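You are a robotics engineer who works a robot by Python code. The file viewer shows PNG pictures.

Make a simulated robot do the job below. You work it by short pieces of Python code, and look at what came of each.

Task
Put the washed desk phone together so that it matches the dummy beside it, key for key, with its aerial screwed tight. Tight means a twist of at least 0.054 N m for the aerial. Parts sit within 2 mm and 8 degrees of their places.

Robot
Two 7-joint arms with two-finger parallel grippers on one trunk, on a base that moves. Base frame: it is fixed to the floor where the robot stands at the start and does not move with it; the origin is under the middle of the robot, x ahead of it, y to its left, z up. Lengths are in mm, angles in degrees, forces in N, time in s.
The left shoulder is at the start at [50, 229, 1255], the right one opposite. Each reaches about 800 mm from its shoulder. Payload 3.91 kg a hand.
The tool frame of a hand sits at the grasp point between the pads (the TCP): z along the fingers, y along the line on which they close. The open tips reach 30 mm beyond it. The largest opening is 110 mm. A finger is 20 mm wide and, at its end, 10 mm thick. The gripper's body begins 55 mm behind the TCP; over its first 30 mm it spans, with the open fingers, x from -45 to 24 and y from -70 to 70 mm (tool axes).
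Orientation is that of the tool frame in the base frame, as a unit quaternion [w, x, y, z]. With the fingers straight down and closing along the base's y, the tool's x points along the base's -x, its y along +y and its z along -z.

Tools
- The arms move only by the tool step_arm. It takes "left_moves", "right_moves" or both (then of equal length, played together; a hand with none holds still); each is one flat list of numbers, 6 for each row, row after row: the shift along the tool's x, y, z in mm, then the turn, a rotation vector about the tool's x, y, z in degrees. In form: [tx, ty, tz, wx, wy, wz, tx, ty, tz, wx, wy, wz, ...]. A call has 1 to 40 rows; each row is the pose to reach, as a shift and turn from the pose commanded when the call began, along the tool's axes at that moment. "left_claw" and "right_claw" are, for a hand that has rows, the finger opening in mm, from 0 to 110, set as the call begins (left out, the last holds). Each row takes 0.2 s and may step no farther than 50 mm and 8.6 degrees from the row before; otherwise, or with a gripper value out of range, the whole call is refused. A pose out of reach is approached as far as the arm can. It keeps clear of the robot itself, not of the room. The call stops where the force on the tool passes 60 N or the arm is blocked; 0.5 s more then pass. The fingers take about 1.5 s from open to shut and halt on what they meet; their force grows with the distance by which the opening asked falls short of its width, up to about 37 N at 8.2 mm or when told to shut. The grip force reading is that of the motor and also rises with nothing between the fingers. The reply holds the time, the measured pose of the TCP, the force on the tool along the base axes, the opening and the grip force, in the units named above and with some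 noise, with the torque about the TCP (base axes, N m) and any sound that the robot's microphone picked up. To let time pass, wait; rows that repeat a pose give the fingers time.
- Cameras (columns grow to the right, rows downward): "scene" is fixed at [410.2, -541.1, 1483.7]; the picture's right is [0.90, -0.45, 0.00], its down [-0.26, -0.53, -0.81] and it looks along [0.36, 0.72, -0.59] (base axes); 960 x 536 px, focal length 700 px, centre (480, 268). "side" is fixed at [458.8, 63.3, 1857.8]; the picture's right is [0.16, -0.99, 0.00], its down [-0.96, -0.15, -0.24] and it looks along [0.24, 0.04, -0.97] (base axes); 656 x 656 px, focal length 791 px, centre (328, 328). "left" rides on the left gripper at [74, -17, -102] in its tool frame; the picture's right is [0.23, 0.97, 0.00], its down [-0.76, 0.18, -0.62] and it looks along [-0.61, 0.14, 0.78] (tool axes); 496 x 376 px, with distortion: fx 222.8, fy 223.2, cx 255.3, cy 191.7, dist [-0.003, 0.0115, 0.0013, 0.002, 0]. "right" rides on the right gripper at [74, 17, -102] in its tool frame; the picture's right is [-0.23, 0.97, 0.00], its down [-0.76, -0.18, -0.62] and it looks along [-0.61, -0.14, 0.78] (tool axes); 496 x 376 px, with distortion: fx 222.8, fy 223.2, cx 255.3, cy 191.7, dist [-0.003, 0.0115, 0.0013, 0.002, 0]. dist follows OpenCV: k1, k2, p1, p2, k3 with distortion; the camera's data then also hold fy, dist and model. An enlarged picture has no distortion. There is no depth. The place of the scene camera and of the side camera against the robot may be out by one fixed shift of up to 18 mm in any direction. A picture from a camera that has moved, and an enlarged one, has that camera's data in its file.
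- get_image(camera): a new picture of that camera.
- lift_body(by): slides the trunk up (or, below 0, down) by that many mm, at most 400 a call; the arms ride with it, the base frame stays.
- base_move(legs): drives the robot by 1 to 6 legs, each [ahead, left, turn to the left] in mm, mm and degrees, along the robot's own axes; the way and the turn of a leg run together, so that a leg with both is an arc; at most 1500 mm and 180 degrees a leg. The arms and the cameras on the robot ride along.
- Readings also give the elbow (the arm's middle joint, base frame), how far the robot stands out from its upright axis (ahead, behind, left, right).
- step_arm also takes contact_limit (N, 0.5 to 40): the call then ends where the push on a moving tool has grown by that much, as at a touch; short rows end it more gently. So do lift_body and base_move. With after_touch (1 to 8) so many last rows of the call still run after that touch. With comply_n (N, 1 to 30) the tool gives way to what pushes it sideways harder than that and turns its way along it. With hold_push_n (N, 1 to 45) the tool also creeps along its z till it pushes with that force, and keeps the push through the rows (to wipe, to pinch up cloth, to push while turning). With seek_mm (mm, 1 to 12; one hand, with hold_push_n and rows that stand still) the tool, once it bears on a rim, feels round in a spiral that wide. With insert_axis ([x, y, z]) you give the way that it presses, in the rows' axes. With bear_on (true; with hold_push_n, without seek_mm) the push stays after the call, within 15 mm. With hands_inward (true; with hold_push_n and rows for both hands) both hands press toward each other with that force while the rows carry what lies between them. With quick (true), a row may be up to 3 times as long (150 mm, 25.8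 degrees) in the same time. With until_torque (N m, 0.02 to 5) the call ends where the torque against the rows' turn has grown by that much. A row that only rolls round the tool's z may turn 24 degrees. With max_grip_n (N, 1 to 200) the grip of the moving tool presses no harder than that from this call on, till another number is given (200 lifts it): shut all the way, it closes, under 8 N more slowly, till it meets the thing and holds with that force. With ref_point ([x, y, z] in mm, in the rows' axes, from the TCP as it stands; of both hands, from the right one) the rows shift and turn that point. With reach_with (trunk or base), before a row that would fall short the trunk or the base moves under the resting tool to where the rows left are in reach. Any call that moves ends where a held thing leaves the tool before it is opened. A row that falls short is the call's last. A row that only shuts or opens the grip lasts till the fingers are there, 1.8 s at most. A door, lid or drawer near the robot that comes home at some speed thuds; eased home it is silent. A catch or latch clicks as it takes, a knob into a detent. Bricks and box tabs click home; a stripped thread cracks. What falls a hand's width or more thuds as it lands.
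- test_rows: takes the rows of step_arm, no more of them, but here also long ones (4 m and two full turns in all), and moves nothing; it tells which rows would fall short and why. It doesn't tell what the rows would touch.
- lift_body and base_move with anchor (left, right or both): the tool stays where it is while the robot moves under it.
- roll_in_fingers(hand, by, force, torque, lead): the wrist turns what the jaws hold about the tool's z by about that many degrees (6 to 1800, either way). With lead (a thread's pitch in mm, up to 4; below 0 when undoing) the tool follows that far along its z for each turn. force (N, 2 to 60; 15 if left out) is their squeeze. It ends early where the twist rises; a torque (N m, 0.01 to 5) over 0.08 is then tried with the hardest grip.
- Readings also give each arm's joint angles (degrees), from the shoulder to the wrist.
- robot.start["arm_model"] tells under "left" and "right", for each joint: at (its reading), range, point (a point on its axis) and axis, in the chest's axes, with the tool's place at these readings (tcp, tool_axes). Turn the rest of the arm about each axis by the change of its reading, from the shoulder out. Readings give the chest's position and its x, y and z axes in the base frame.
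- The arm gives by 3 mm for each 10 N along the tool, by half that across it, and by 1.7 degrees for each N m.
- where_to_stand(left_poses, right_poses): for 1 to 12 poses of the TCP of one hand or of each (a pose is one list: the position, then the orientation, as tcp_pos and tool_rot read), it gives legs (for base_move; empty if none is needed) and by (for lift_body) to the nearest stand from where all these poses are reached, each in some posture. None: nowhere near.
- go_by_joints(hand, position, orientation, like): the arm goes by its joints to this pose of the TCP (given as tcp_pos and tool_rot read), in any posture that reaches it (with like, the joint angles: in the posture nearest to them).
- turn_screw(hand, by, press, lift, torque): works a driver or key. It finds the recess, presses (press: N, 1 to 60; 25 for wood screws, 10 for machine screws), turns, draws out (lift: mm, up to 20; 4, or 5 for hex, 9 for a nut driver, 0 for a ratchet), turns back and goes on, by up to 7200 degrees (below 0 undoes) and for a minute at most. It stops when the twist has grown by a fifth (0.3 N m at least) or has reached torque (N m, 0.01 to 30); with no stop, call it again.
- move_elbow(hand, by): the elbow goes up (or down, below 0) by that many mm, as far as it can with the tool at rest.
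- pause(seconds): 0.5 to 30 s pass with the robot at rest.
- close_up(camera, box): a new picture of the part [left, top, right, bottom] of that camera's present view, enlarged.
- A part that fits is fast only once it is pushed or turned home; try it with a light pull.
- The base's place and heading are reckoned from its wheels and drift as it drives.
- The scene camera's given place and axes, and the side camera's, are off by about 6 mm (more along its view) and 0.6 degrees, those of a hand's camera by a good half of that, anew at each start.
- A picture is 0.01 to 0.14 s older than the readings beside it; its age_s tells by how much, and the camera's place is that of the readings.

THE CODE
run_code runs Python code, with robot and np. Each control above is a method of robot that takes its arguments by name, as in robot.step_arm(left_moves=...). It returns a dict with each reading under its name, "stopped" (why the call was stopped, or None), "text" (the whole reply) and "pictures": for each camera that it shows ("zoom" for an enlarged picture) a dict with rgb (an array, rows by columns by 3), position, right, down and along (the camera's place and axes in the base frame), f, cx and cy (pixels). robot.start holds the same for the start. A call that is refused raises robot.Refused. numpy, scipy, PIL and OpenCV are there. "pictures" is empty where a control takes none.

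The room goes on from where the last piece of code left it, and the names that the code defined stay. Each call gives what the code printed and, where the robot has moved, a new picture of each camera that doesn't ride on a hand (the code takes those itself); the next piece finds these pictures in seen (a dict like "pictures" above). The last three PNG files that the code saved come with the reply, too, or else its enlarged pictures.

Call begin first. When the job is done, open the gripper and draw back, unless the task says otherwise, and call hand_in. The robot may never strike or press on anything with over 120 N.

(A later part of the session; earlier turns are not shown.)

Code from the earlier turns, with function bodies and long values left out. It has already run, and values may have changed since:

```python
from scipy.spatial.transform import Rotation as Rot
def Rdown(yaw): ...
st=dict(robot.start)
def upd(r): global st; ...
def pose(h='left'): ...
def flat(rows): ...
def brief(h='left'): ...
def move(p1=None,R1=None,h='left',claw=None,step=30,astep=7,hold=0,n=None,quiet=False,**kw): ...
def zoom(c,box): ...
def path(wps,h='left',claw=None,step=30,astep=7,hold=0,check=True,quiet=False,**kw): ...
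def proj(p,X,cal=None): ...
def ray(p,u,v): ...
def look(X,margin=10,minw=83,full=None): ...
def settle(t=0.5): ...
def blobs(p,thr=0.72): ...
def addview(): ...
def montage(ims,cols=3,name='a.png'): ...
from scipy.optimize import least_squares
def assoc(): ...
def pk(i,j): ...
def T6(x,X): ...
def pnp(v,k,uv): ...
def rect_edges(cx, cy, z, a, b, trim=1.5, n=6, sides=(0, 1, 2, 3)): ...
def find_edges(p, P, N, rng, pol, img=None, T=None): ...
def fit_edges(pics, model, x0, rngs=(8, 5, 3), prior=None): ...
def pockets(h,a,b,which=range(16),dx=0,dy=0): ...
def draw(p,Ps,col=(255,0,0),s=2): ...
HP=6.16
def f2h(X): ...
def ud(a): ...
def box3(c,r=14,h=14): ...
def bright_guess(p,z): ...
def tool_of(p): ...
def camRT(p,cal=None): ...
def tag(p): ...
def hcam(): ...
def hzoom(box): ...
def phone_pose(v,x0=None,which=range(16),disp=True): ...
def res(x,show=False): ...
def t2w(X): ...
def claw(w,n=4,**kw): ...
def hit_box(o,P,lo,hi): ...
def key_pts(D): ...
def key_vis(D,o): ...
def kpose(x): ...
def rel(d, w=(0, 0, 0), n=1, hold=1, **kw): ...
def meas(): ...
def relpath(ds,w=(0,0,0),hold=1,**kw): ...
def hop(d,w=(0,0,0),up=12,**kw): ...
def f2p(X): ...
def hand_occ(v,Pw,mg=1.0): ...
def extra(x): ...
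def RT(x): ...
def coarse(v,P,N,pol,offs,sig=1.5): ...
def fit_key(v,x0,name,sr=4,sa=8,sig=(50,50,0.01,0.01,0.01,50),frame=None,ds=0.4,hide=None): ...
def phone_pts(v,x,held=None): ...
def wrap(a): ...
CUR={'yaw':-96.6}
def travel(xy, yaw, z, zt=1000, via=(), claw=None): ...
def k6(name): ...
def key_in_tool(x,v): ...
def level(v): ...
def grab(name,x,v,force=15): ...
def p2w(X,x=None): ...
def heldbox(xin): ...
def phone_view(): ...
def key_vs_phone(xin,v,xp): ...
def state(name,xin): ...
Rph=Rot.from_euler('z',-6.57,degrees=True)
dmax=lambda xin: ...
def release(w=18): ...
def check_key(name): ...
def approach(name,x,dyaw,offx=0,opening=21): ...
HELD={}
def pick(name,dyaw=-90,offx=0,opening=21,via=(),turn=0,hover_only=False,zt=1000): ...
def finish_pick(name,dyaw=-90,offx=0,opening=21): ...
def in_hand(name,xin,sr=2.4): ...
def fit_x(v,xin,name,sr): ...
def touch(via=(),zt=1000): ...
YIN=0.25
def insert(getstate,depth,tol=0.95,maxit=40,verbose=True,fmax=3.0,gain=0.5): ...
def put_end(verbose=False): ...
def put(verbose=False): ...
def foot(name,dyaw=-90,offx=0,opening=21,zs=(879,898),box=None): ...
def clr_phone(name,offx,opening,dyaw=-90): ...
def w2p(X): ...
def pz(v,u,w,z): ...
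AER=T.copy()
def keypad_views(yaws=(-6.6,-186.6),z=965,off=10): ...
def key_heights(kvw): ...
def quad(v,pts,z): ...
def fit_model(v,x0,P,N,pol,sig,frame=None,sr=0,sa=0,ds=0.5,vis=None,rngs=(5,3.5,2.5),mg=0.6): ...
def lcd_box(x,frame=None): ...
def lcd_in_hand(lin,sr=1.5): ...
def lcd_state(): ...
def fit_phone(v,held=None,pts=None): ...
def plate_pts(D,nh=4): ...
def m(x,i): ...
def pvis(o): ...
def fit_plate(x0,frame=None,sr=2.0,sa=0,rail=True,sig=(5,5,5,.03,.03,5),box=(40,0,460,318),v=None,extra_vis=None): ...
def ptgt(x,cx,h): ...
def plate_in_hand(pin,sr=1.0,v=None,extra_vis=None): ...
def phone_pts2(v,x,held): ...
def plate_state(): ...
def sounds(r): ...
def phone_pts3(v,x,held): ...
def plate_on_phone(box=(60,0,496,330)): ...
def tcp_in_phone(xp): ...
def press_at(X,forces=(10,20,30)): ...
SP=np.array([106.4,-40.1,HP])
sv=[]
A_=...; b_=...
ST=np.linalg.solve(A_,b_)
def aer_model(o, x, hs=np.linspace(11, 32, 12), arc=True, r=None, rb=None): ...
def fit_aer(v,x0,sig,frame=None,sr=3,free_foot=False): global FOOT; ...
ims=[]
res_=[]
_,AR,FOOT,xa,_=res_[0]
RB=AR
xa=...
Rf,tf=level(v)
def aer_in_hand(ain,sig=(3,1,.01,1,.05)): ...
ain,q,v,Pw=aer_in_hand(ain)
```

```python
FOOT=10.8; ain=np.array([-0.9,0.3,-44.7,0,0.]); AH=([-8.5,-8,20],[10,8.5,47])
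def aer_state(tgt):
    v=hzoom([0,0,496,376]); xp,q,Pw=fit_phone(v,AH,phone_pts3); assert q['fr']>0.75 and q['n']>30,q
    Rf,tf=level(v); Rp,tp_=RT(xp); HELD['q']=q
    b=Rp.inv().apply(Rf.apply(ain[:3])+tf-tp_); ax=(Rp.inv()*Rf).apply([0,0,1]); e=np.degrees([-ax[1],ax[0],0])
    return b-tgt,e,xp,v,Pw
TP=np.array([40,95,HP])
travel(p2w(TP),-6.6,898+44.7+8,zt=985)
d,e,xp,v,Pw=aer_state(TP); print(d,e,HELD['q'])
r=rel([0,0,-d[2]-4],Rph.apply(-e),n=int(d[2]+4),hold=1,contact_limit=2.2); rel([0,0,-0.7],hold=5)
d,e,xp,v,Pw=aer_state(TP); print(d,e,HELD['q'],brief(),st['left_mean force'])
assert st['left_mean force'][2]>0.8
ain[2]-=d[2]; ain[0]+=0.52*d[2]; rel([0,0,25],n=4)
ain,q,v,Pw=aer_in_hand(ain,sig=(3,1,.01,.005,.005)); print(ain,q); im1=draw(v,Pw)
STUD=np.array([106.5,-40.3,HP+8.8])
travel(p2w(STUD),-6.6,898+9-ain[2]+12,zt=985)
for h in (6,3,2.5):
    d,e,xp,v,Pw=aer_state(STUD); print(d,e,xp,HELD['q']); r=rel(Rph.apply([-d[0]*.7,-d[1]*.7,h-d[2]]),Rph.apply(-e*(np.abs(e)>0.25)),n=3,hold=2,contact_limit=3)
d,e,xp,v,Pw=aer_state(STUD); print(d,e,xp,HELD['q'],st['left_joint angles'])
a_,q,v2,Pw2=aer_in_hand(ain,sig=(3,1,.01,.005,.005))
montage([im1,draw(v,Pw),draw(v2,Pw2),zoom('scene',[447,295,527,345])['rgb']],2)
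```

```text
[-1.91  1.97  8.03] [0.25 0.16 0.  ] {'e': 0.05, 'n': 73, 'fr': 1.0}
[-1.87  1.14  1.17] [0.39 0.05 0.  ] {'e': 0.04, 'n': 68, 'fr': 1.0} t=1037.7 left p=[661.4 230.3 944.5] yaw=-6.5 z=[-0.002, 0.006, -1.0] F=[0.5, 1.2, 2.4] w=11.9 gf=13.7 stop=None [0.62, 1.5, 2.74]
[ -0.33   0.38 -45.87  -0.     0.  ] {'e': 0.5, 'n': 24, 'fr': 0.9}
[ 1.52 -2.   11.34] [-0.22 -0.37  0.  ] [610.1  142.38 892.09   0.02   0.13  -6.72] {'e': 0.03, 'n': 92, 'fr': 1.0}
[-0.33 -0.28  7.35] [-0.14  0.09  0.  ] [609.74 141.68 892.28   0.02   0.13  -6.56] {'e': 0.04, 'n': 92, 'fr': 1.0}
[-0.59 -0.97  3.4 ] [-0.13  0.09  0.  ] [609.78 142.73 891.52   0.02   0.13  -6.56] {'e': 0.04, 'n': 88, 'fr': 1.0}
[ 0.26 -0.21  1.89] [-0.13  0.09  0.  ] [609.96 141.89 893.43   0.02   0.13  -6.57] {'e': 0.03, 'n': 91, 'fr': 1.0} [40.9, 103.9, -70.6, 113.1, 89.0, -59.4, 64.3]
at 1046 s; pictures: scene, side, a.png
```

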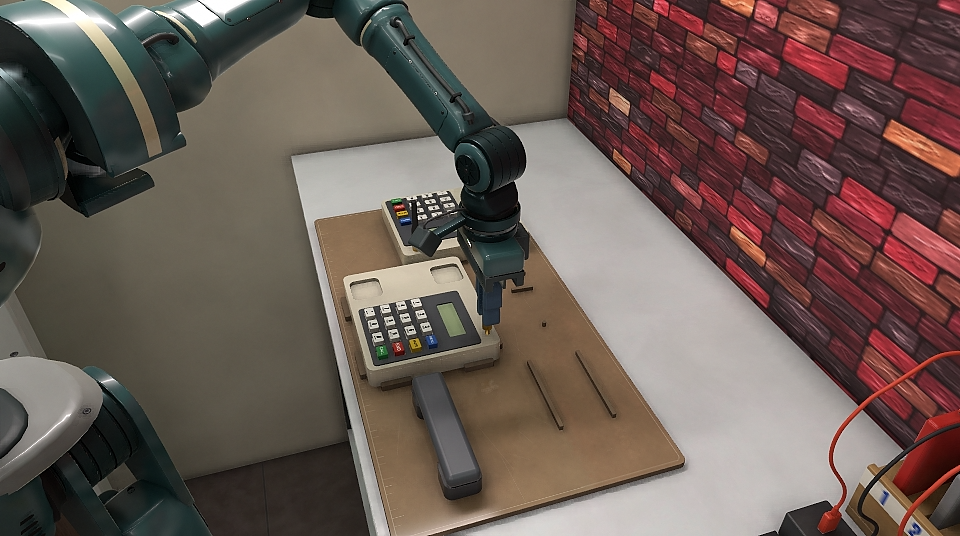

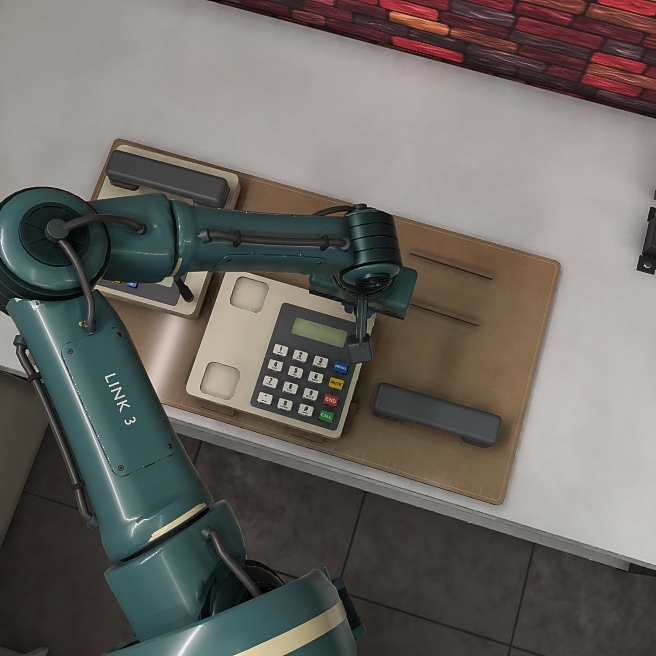

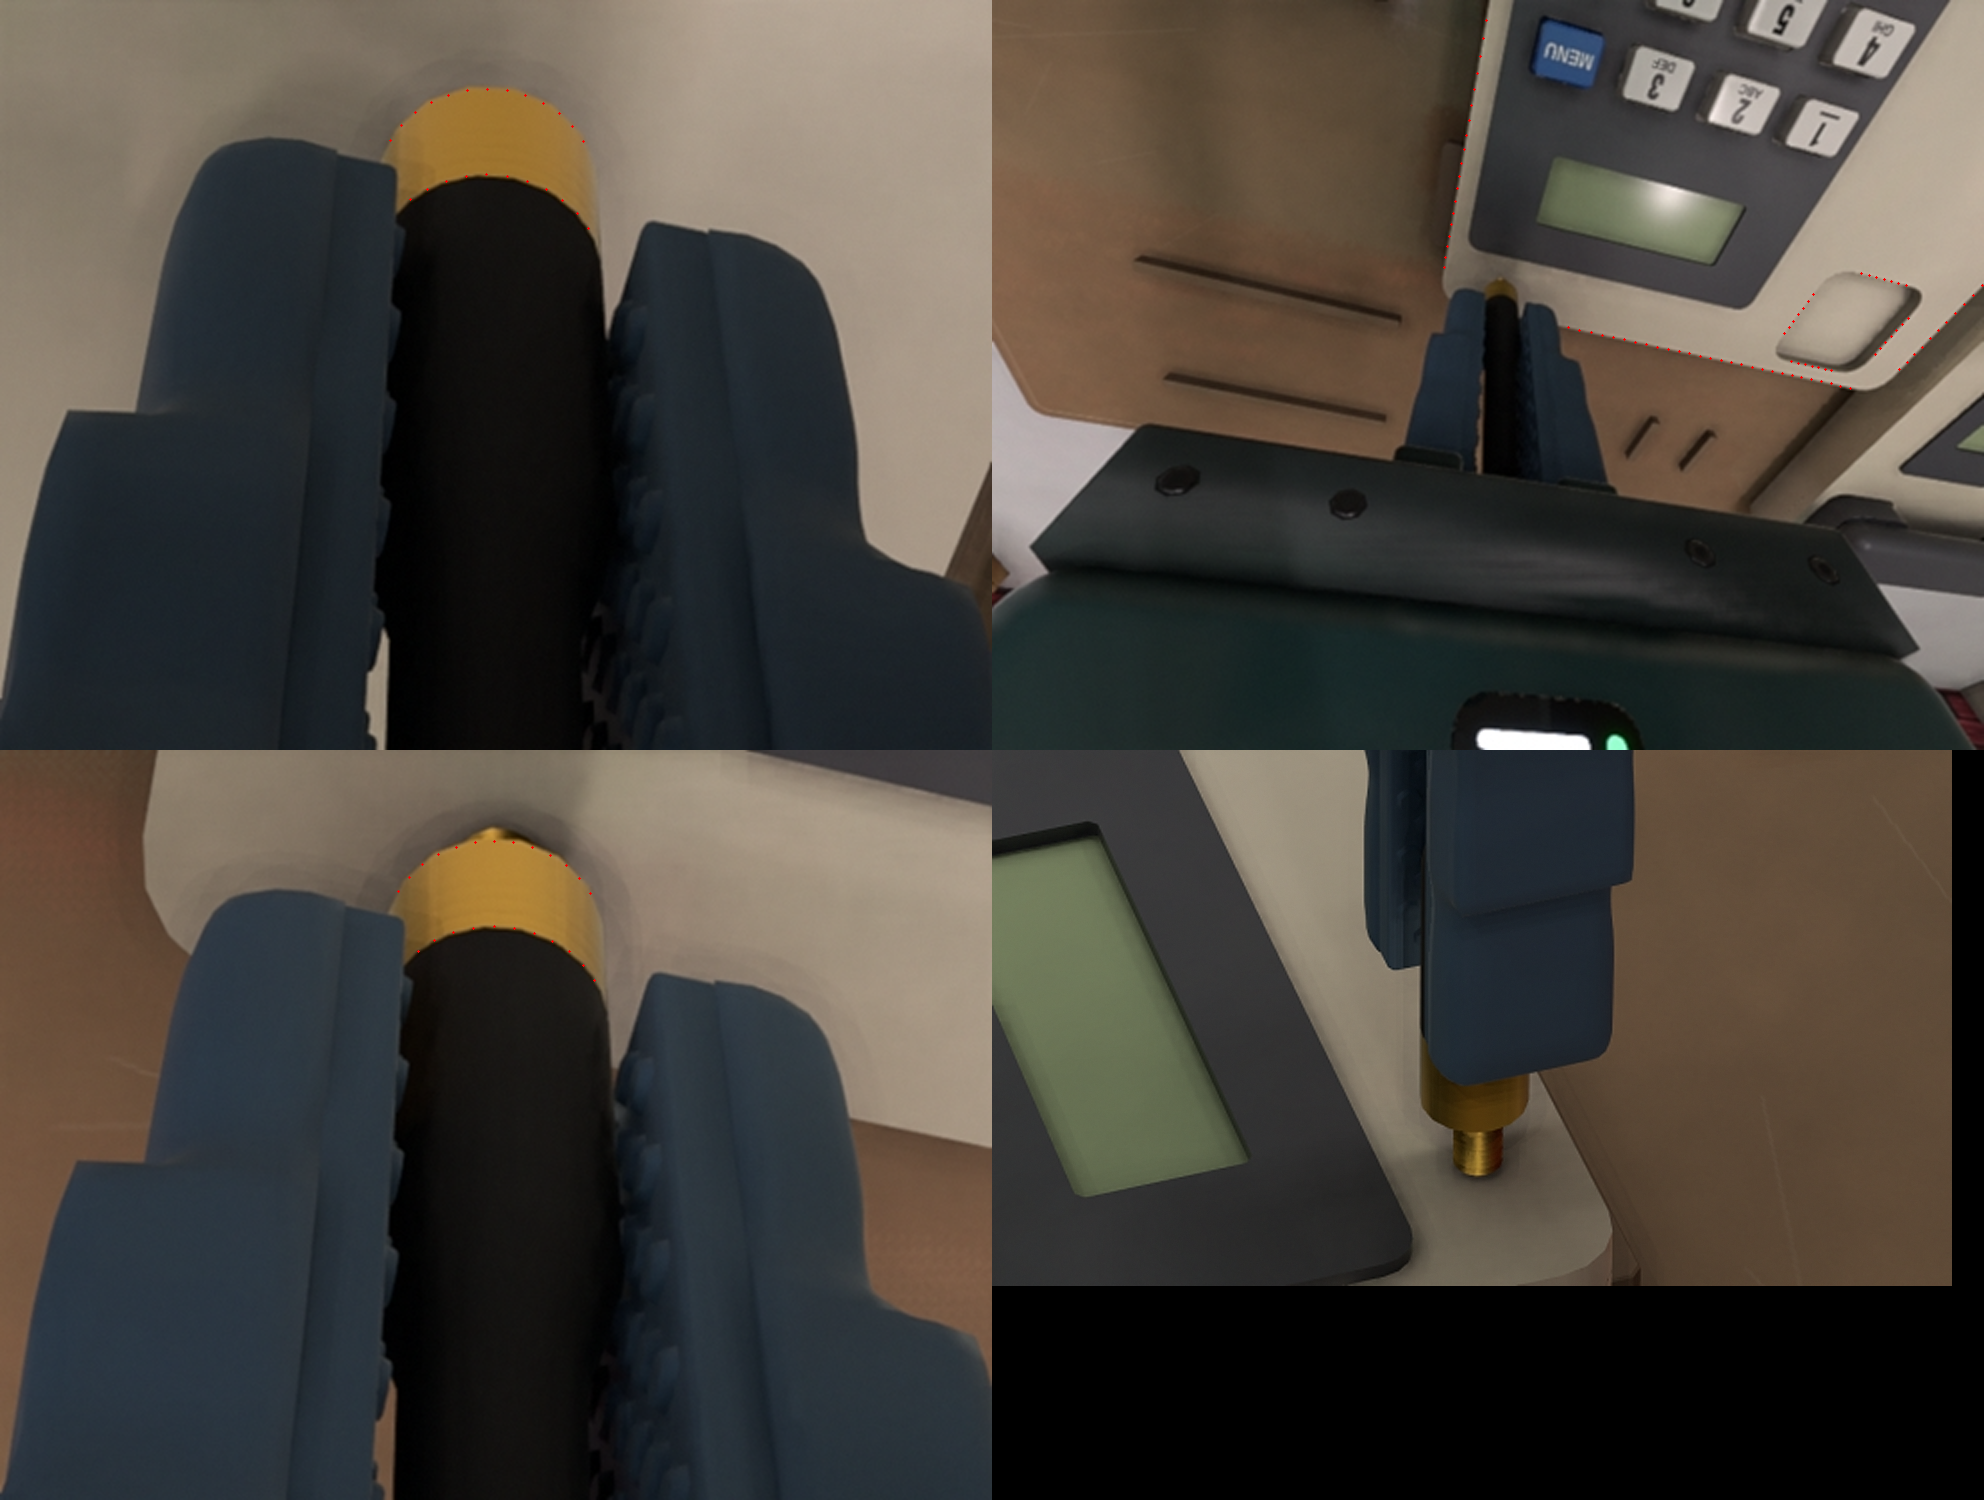

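```python
rel([0,0,5],n=2); p,R=pose(); path([(p,Rdown(40)),(p,Rdown(80))],hold=2); CUR['yaw']=80; print(st['left_joint angles'])
for h in (4,2):
    d,e,xp,v,Pw=aer_state(STUD); print(d,e,HELD['q']); r=rel(Rph.apply([-d[0]*.7,-d[1]*.7,h-d[2]]),Rph.apply(-e*(np.abs(e)>0.25)),n=3,hold=2,contact_limit=3)
for i in range(16):
    d,e,xp,v,Pw=aer_state(STUD); F=np.array(st['left_mean force']); print(i,d,e,F,st['left_ft_torque'])
    if F[2]>2.0 and d[2]<-0.8: break
    if d[2]<-7: break
    dz=-1.0 if np.abs(d[:2]).max()<0.9 and F[2]<2 else 0
    r=rel(Rph.apply([-d[0]*.45,-d[1]*.45,dz]),hold=4,contact_limit=5); print(sounds(r)) if sounds(r) else None
a_,q,v2,Pw2=aer_in_hand(ain,sig=(3,1,.01,.005,.005)); print(a_,q)
montage([draw(v2,Pw2),zoom('scene',[447,295,527,345])['rgb']],2)
```

```text
t=1049.3 left p=[711.   87.7 961.1] yaw=79.8 z=[0.003, -0.003, -1.0] F=[-0.1, 1.0, 0.6] w=11.9 gf=13.9 stop=None
[42.2, 104.4, -70.8, 113.5, 89.1, -60.3, 150.5]
[ 0.72 -2.03  8.32] [-0.13 -0.28  0.  ] {'e': 0.03, 'n': 64, 'fr': 1.0}
[-0.7  -0.62  3.26] [0.02 0.37 0.  ] {'e': 0.02, 'n': 64, 'fr': 1.0}
0 [1.12 0.26 2.2 ] [-0.21 -0.04  0.  ] [-0.24  0.17 -0.03] [-0.01, 0.0, 0.01]
1 [ 0.93 -0.09  2.25] [-0.2 -0.2  0. ] [-0.12  0.22 -0.45] [-0.02, 0.03, 0.03]
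2 [ 0.94 -0.01  1.79] [-0.21 -0.04  0.  ] [ 0.13 -0.07 -0.1 ] [0.02, -0.01, 0.06]
3 [ 0.93 -0.11  2.25] [-0.2 -0.2  0. ] [ 0.08  0.07 -0.05] [0.03, -0.02, 0.02]
4 [-0.3  -0.54  1.77] [-0.21 -0.04  0.  ] [ 0.27 -0.12 -0.15] [-0.01, -0.02, 0.0]
5 [-0.09 -0.38  1.76] [-0.2 -0.2  0. ] [-0.13  0.1  -0.2 ] [0.02, 0.01, 0.0]
6 [-0.1  -0.31  0.21] [-0.21 -0.04  0.  ] [0.09 0.04 0.07] [0.01, 0.06, 0.01]
7 [-0.13 -0.31 -0.87] [-0.21 -0.04  0.  ] [-0.04  0.21  0.05] [0.0, 0.0, 0.0]
8 [-0.63  0.61 -1.44] [-0.21 -0.04  0.  ] [-0.03 -0.04 -0.22] [0.02, 0.0, 0.0]
9 [ 0.4   0.25 -2.34] [-0.21 -0.04  0.  ] [ 0.15 -0.21 -0.15] [0.0, 0.0, 0.0]
10 [-0.29  0.   -3.37] [-0.13 -0.12  0.  ] [ 0.71  0.55 -0.05] [0.03, -0.04, 0.0]
11 [ 0.04  0.16 -4.43] [-0.13 -0.12  0.  ] [ 0.46 -0.13 -0.28] [0.02, 0.0, 0.03]
12 [ 0.03  0.18 -4.49] [-0.13 -0.12  0.  ] [ 0.17 -0.02  2.09] [0.04, 0.04, -0.01]
[ -0.33   0.4  -45.86  -0.     0.  ] {'e': 0.38, 'n': 24, 'fr': 0.9}
at 1066 s; pictures: scene, side, a.png
```

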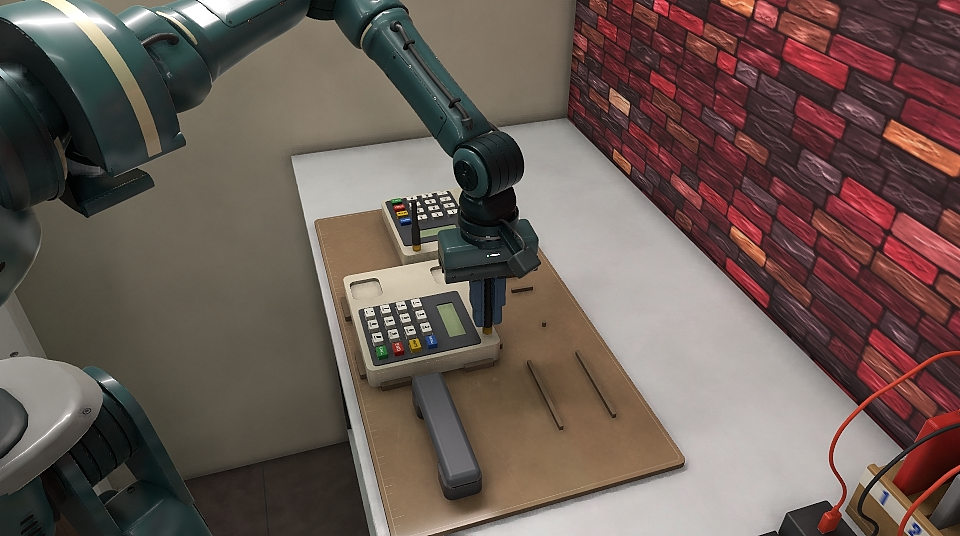

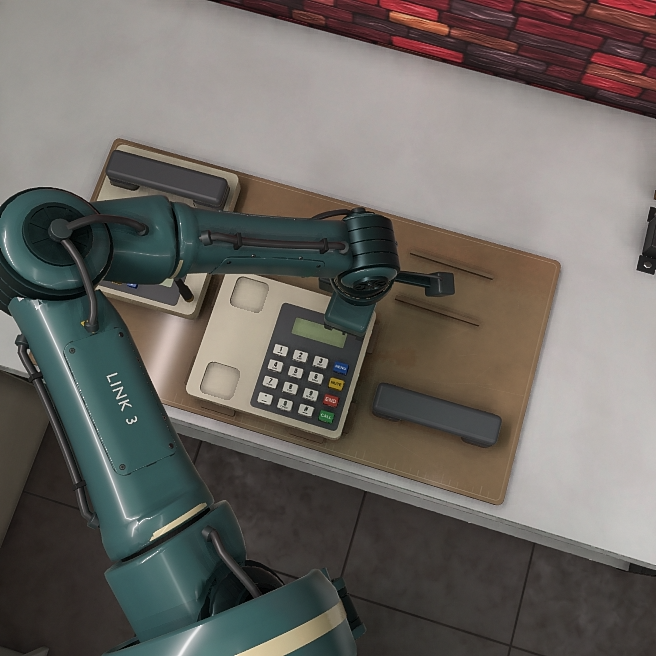

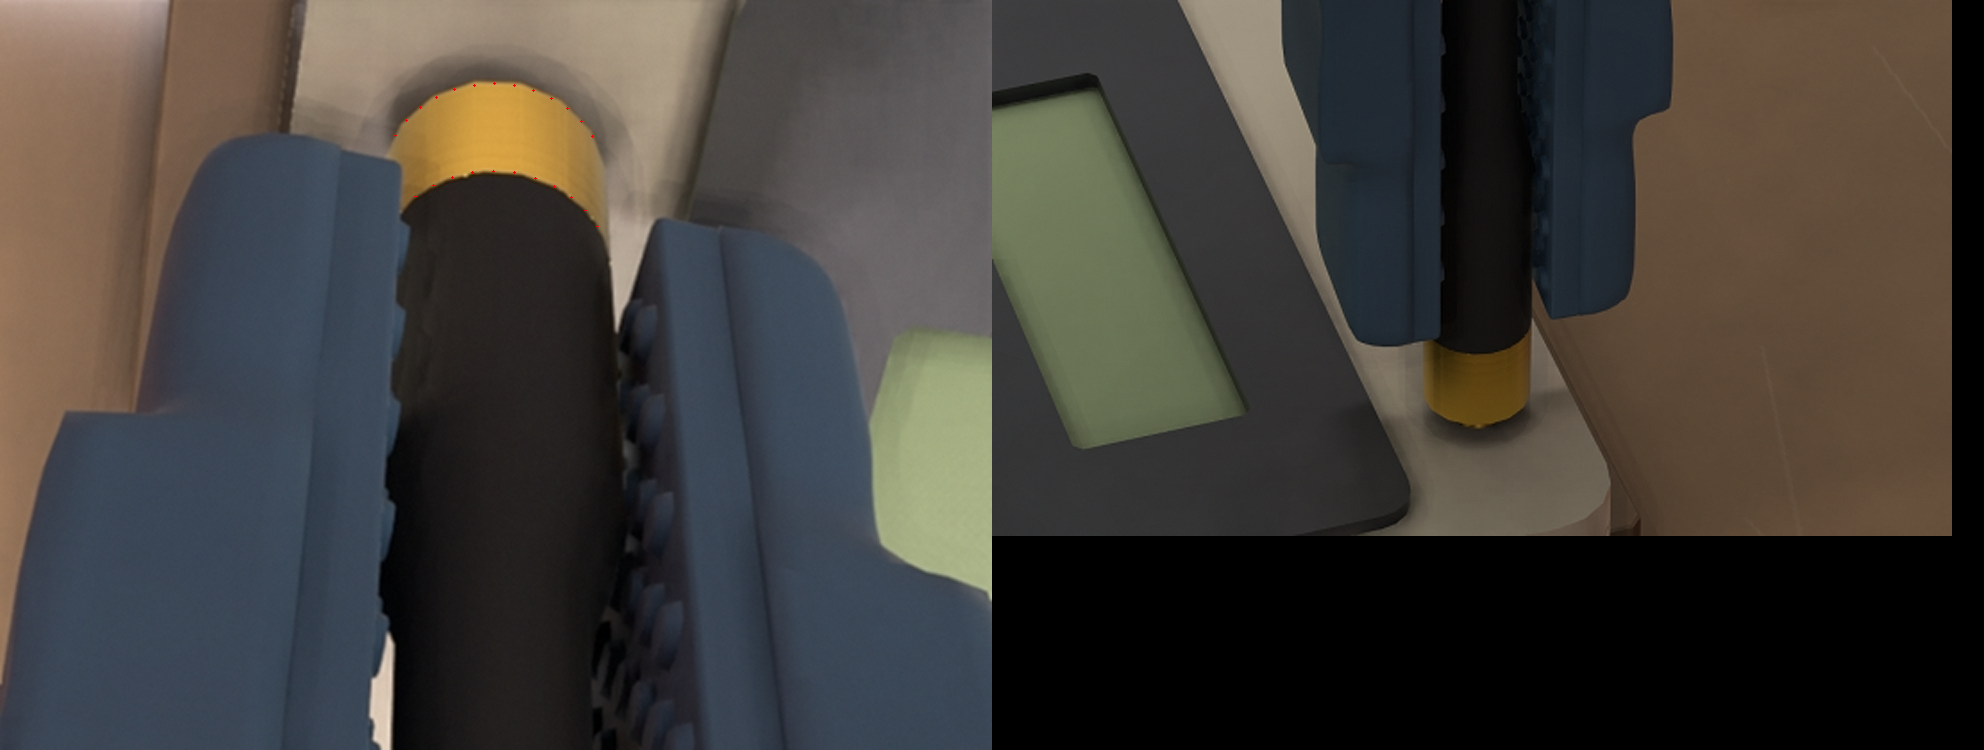

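```python
import inspect
print(CUR)
r=robot.pause(seconds=1.0); upd(r); print(r['text'])
```

```text
{'yaw': 80}
t: 1067.1
left_tcp_pos: [710.0, 90.5, 949.1]
left_tool_rot: [-0.001, -0.64, 0.768, -0.001]
left_contact_force: [-0.6, 0.4, 2.7]
left_mean force: [0.13, -0.03, 2.77]
left_ft_torque: [0.07, 0.0, 0.03]
left_gripper_width: 11.9
left_gripper_force: 13.2
left_joint angles: [41.2, 103.5, -72.0, 112.9, 88.0, -58.4, 150.7]
left_elbow: [609.1, 327.1, 1294.4]
right_tcp_pos: [248.9, -331.2, 1142.1]
right_tool_rot: [0.0, 0.496, 0.868, 0.001]
right_contact_force: [-0.5, 1.5, -0.6]
right_mean force: [-0.05, 0.08, 0.27]
right_ft_torque: [-0.01, 0.0, 0.02]
right_gripper_width: 110.0
right_gripper_force: 0.0
right_joint angles: [94.3, 35.2, -79.5, 110.6, -82.0, 100.7, -103.4]
right_elbow: [-39.9, -399.2, 1272.7]
trunk travel left (down, up): [-470.0, 33.0]
robot x, y, heading: [138.5, 71.7, -59.5]
stands out: [447.0, 295.0, 589.0, 454.0]
chest position: [139.0, 69.9, 1250.2]
chest axes: [[0.5103, -0.86, 0.0001], [0.86, 0.5103, 0.0002], [-0.0002, 0.0, 1.0]]
at 1067 s; pictures: scene, side
```

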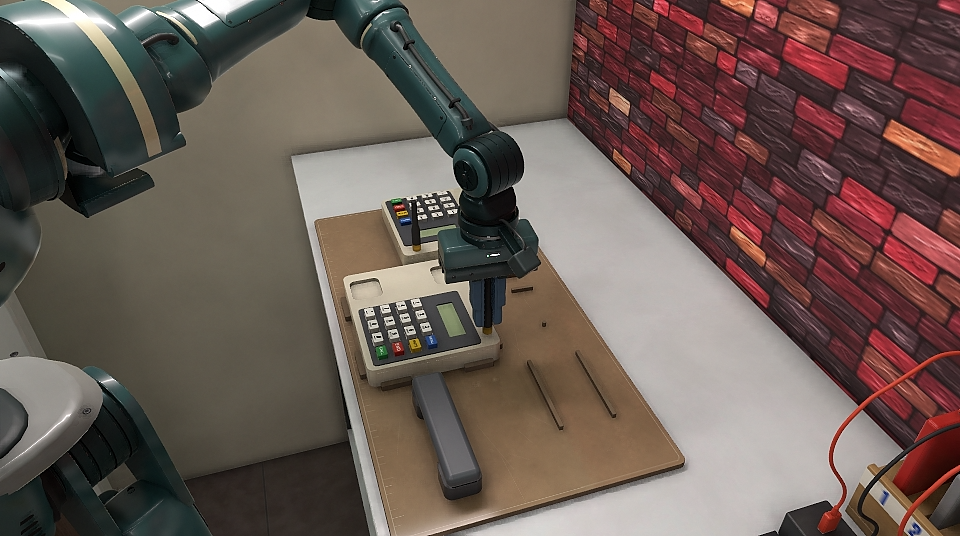

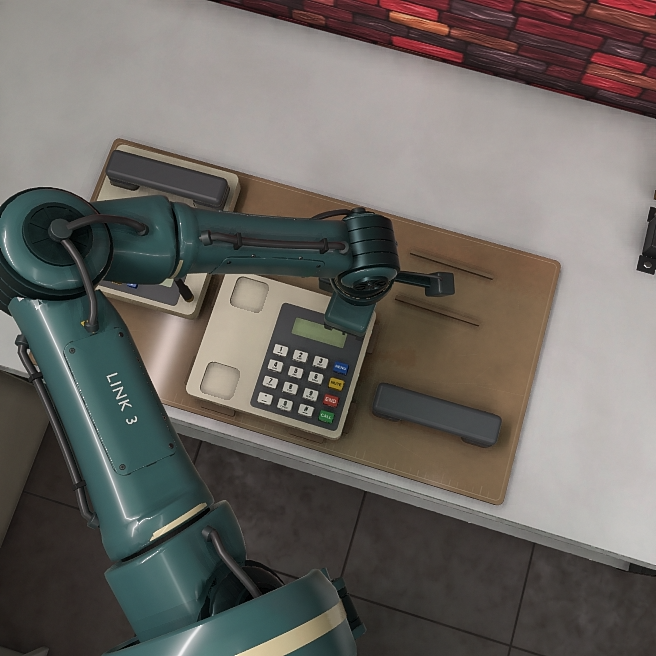

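```python
def yawnow():
    p,R=pose(); xa=R.apply([-1,0,0]); y0=np.degrees(np.arctan2(xa[1],xa[0])); return CUR['yaw']+wrap(y0-CUR['yaw'])
def stroke(deg,per=8,lead=1.0,**kw):
    n=int(np.ceil(abs(deg)/per))
    rows=[[0,0,lead*deg*i/n/360,0,0,deg*i/n] for i in range(1,n+1)]
    j0=st['left_joint angles'][6]
    r=upd(robot.step_arm(left_moves=flat(rows),ref_point=[float(ain[0]),float(ain[1]),0.],**kw))
    CUR['yaw']+=st['left_joint angles'][6]-j0
    CUR['yaw']=yawnow()
    print(brief(),'T',st['left_ft_torque'],'j',st['left_joint angles'],'CUR',CUR); print([l for l in r['text'].split('\n') if not l.startswith(('left_','right_','chest','stands','robot x','trunk'))])
    return r
d,e,xp,v,Pw=aer_state(STUD); print(np.round(d,2),np.round(e,2))
stroke(100,hold_push_n=3,until_torque=0.08)
settle(0.6); print(st['left_mean force'],st['left_ft_torque'])
try:
    d,e,xp,v,Pw=aer_state(STUD); print(np.round(d,2),np.round(e,2),np.round(xp,2))
except AssertionError as ex: print('fit',ex)
z=zoom('scene',[447,295,527,345])
```

```text
[ 0.04  0.17 -4.5 ] [-0.13 -0.12  0.  ]
t=1070.2 left p=[710.3  90.4 947.4] yaw=-20.1 z=[0.008, -0.003, -1.0] F=[4.1, -3.0, 1.2] w=11.9 gf=13.8 stop=None T [-0.1, -0.17, 0.04] j [37.9, 103.7, -69.3, 113.2, 87.9, -57.5, 51.6] CUR {'yaw': np.float64(-20.148531296005046)}
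['t: 1070.2', "left joints allow a turn about the tool's z of: [220.0, -120.0]"]
[4.41, -3.36, 1.64] [-0.12, -0.13, 0.0]
[ 0.92  0.09 -5.02] [-0.12 -0.7   0.  ] [608.57 143.22 891.83  -0.01   0.14  -6.74]
at 1071 s; pictures: scene, side, 1960_zoom.png, 1963_zoom.png, 1964_zoom.png
```

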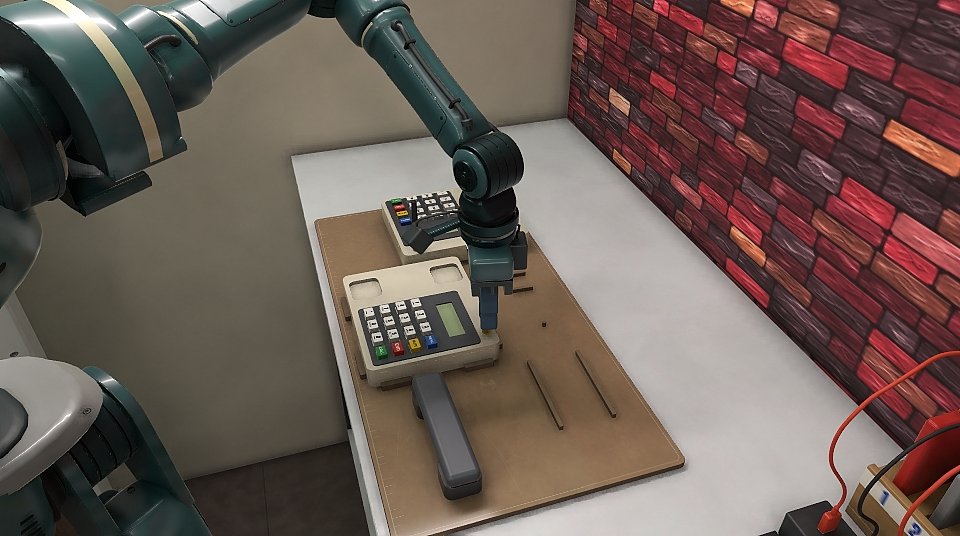

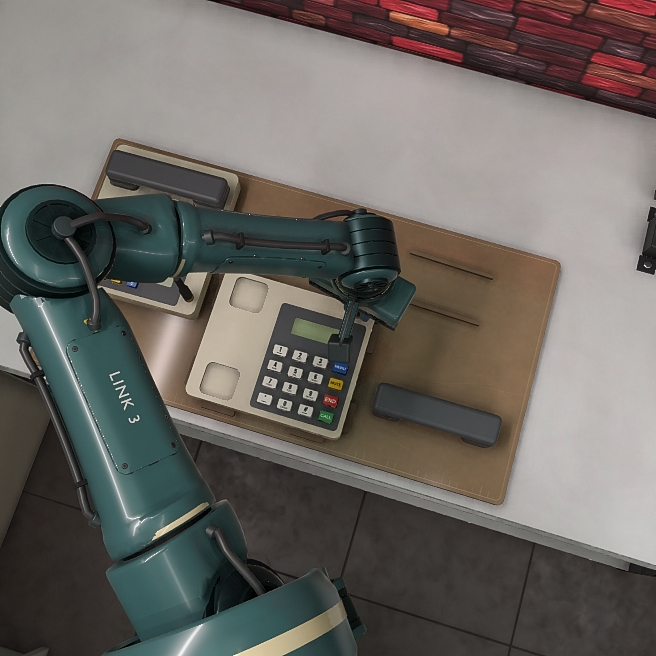

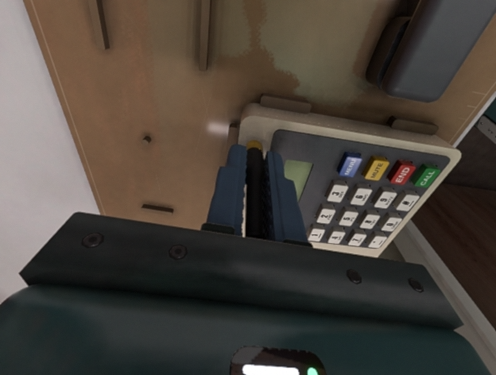

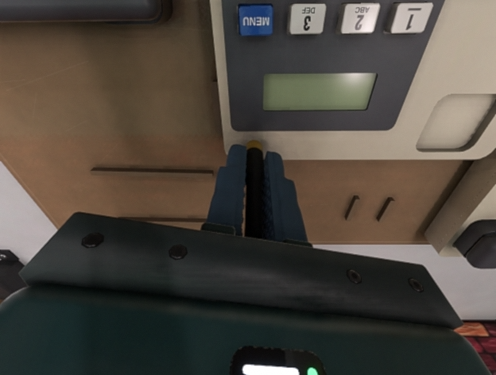

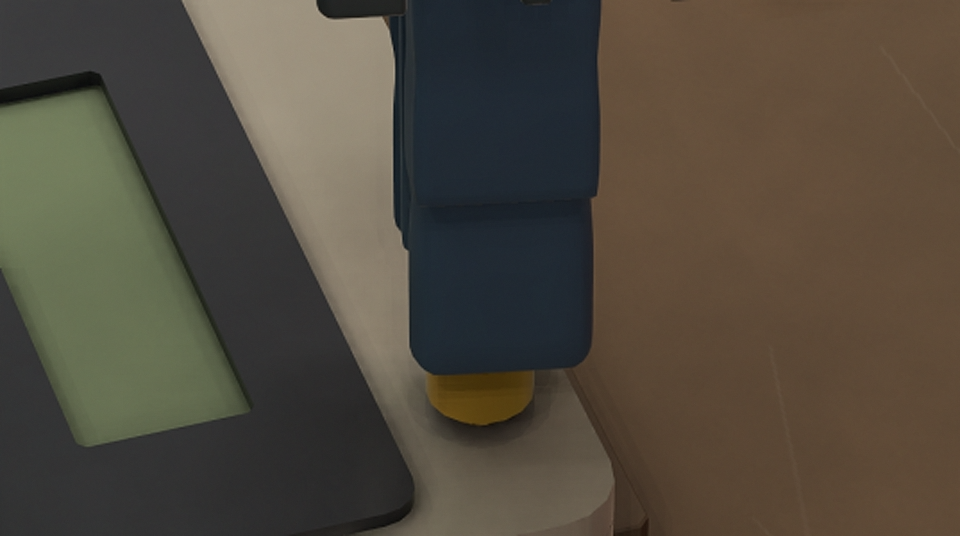

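```python
def nullF(k=0.15,tol=1.0,it=5,fz=None):
    for i in range(it):
        settle(0.6); F=np.array(st['left_mean force']); print('F',F,'T',st['left_ft_torque'],st['left_tcp_pos'])
        if np.linalg.norm(F[:2])<tol and (fz is None or abs(F[2]-fz)<1.5): break
        dd=np.r_[F[:2]*k,0 if fz is None else (F[2]-fz)*0.2]
        rel(dd,hold=1); assert not st['stopped'],st['stopped']
nullF()
d,e,xp,v,Pw=aer_state(STUD); print(np.round(d,2),np.round(e,2),np.round(xp,2))
```

```text
F [ 4.33 -2.84  1.84] T [-0.16, -0.03, -0.02] [710.3, 90.4, 947.4]
F [ 3.82 -1.51  1.83] T [-0.12, -0.09, 0.06] [710.3, 90.4, 947.4]
F [ 1.12 -2.62  1.85] T [-0.16, -0.13, 0.02] [710.4, 90.4, 947.4]
F [ 0.84 -2.42  2.45] T [-0.1, -0.06, 0.0] [710.4, 90.4, 947.4]
F [ 2.14 -1.35  2.54] T [-0.1, -0.1, 0.03] [710.4, 90.4, 947.4]
[ 1.03  0.1  -5.33] [ 0.11 -0.38  0.  ] [608.28 143.3  892.17   0.     0.15  -6.7 ]
at 1076 s; pictures: scene, side, 1976_zoom.png
```

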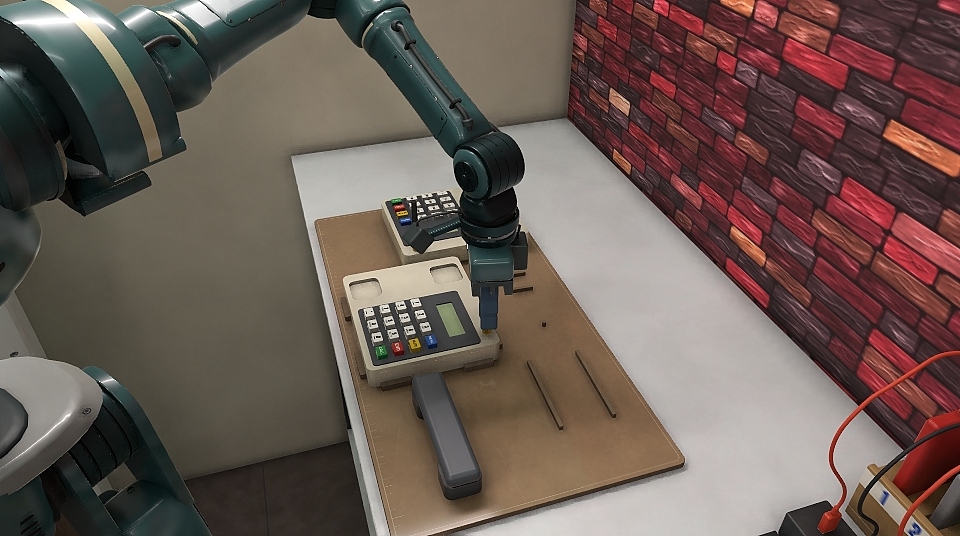

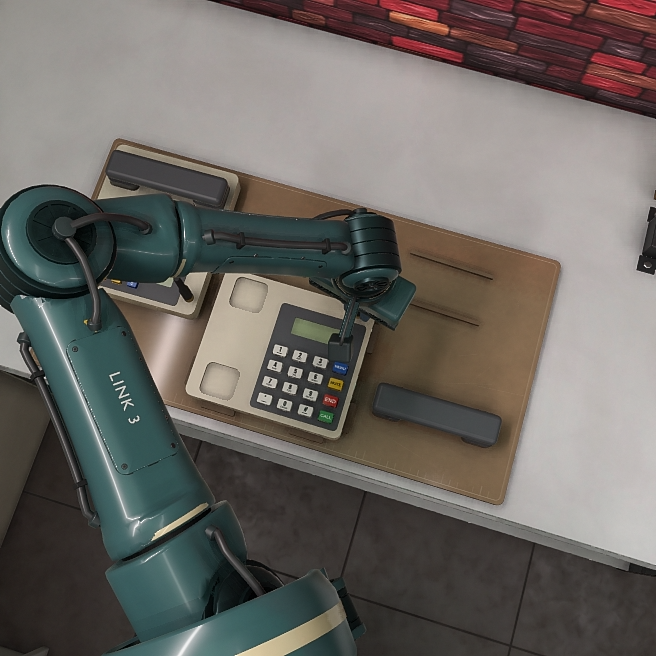

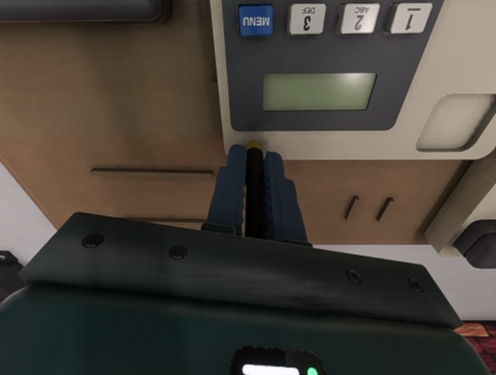

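```python
nullF(k=0.3,tol=1.0,it=5,fz=1.5)
r=upd(robot.roll_in_fingers(hand='left',by=360,force=15,torque=0.07,lead=1.0))
print(r['text']); CUR['yaw']=yawnow(); print(CUR)
v=hzoom([200,110,310,200]); z=zoom('scene',[457,305,517,345])
```

```text
F [0.52 0.   2.75] T [-0.14, -0.11, 0.05] [710.4, 90.3, 947.4]
t: 1094.0
left_tcp_pos: [711.0, 89.1, 946.8]
left_tool_rot: [0.0, 0.984, -0.178, 0.0]
left_contact_force: [-0.9, -0.6, 0.2]
left_mean force: [0.27, 0.09, 0.03]
left_ft_torque: [-0.01, 0.0, -0.04]
left_gripper_width: 20.2
left_gripper_force: 0.1
left_joint angles: [22.9, 105.3, -57.8, 112.8, 91.1, -53.4, -129.3]
left_elbow: [613.9, 312.3, 1314.1]
right_tcp_pos: [249.1, -331.2, 1142.1]
right_tool_rot: [0.0, 0.496, 0.868, 0.001]
right_contact_force: [-0.2, 0.1, 0.2]
right_mean force: [-0.04, 0.1, -0.26]
right_ft_torque: [-0.02, -0.01, 0.01]
right_gripper_width: 110.0
right_gripper_force: 0.0
right_joint angles: [94.3, 35.2, -79.6, 110.6, -82.1, 100.7, -103.4]
right_elbow: [-39.9, -399.2, 1272.7]
trunk travel left (down, up): [-470.0, 33.0]
robot x, y, heading: [138.5, 71.7, -59.5]
stands out: [447.0, 295.0, 589.0, 454.0]
chest position: [139.6, 70.0, 1250.8]
chest axes: [[0.5103, -0.86, 0.0], [0.86, 0.5103, 0.0], [0.0, 0.0, 1.0]]
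fingers rolled: 360.0
strokes: 3
{'yaw': np.float64(159.49280395733962)}
at 1094 s; pictures: scene, side, 1980_zoom.png, 1981_zoom.png
```

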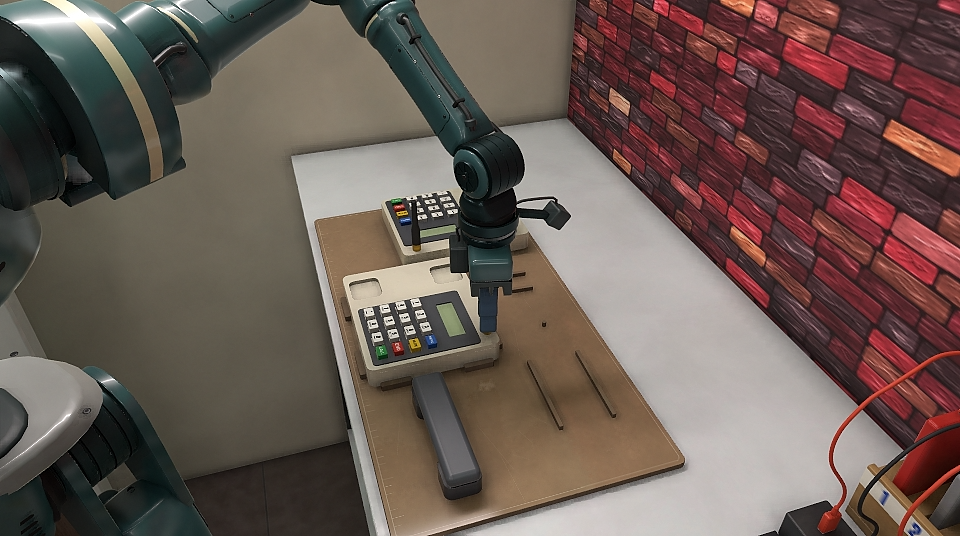

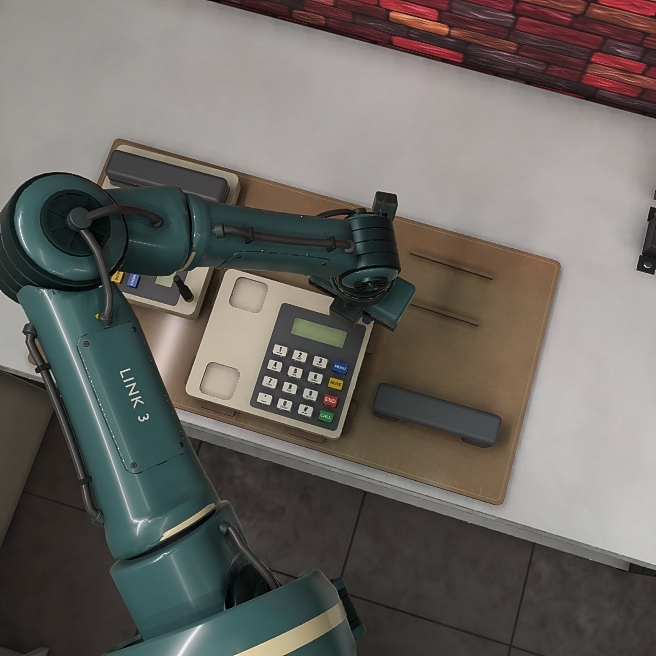

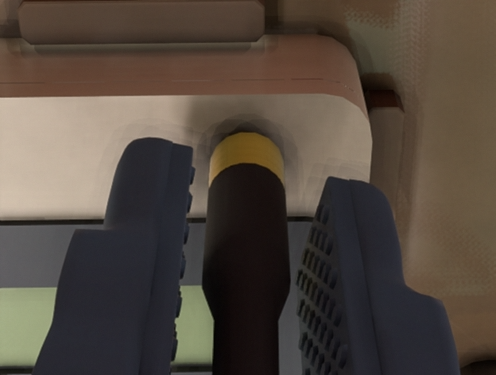

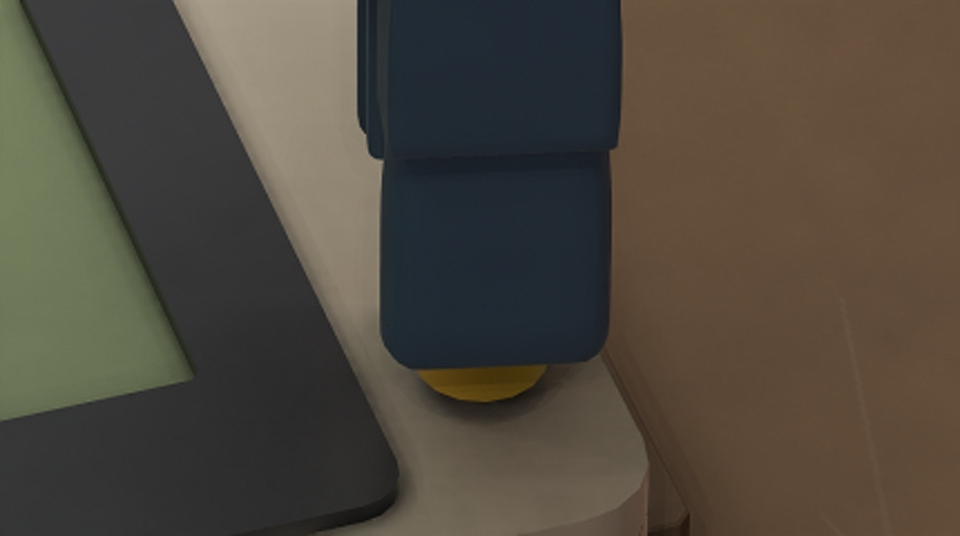

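```python
CUR['yaw']=-200.5
zA=zoom('scene',[447,295,527,345])
r=upd(robot.roll_in_fingers(hand='left',by=360,force=15,torque=0.07,lead=1.0))
def extra(r): return [l for l in r['text'].split('\n') if not l.startswith(('left_','right_','chest','stands','robot x','trunk'))]
print(brief(),st['left_joint angles'],extra(r),r['stopped'])
zB=zoom('scene',[447,295,527,345])
def im(z): return z['rgb'] if 'rgb' in z else z
print(type(zA))
import cv2
from PIL import Image
Image.fromarray(np.hstack([im(zA)[280:500,380:640],im(zB)[280:500,380:640]])).resize((1560,660),Image.BICUBIC).save('cmp.png')
```

```text
t=1118.5 left p=[710.3  90.4 947. ] yaw=159.5 z=[-0.005, 0.005, -1.0] F=[0.1, 0.7, -0.6] w=20.2 gf=0.1 stop=None [18.9, 105.8, -54.8, 112.7, 91.9, -52.5, -129.2] ['t: 1118.5', 'fingers rolled: 360.0', 'strokes: 3'] None
<class 'dict'>
at 1119 s; pictures: scene, side, cmp.png
```

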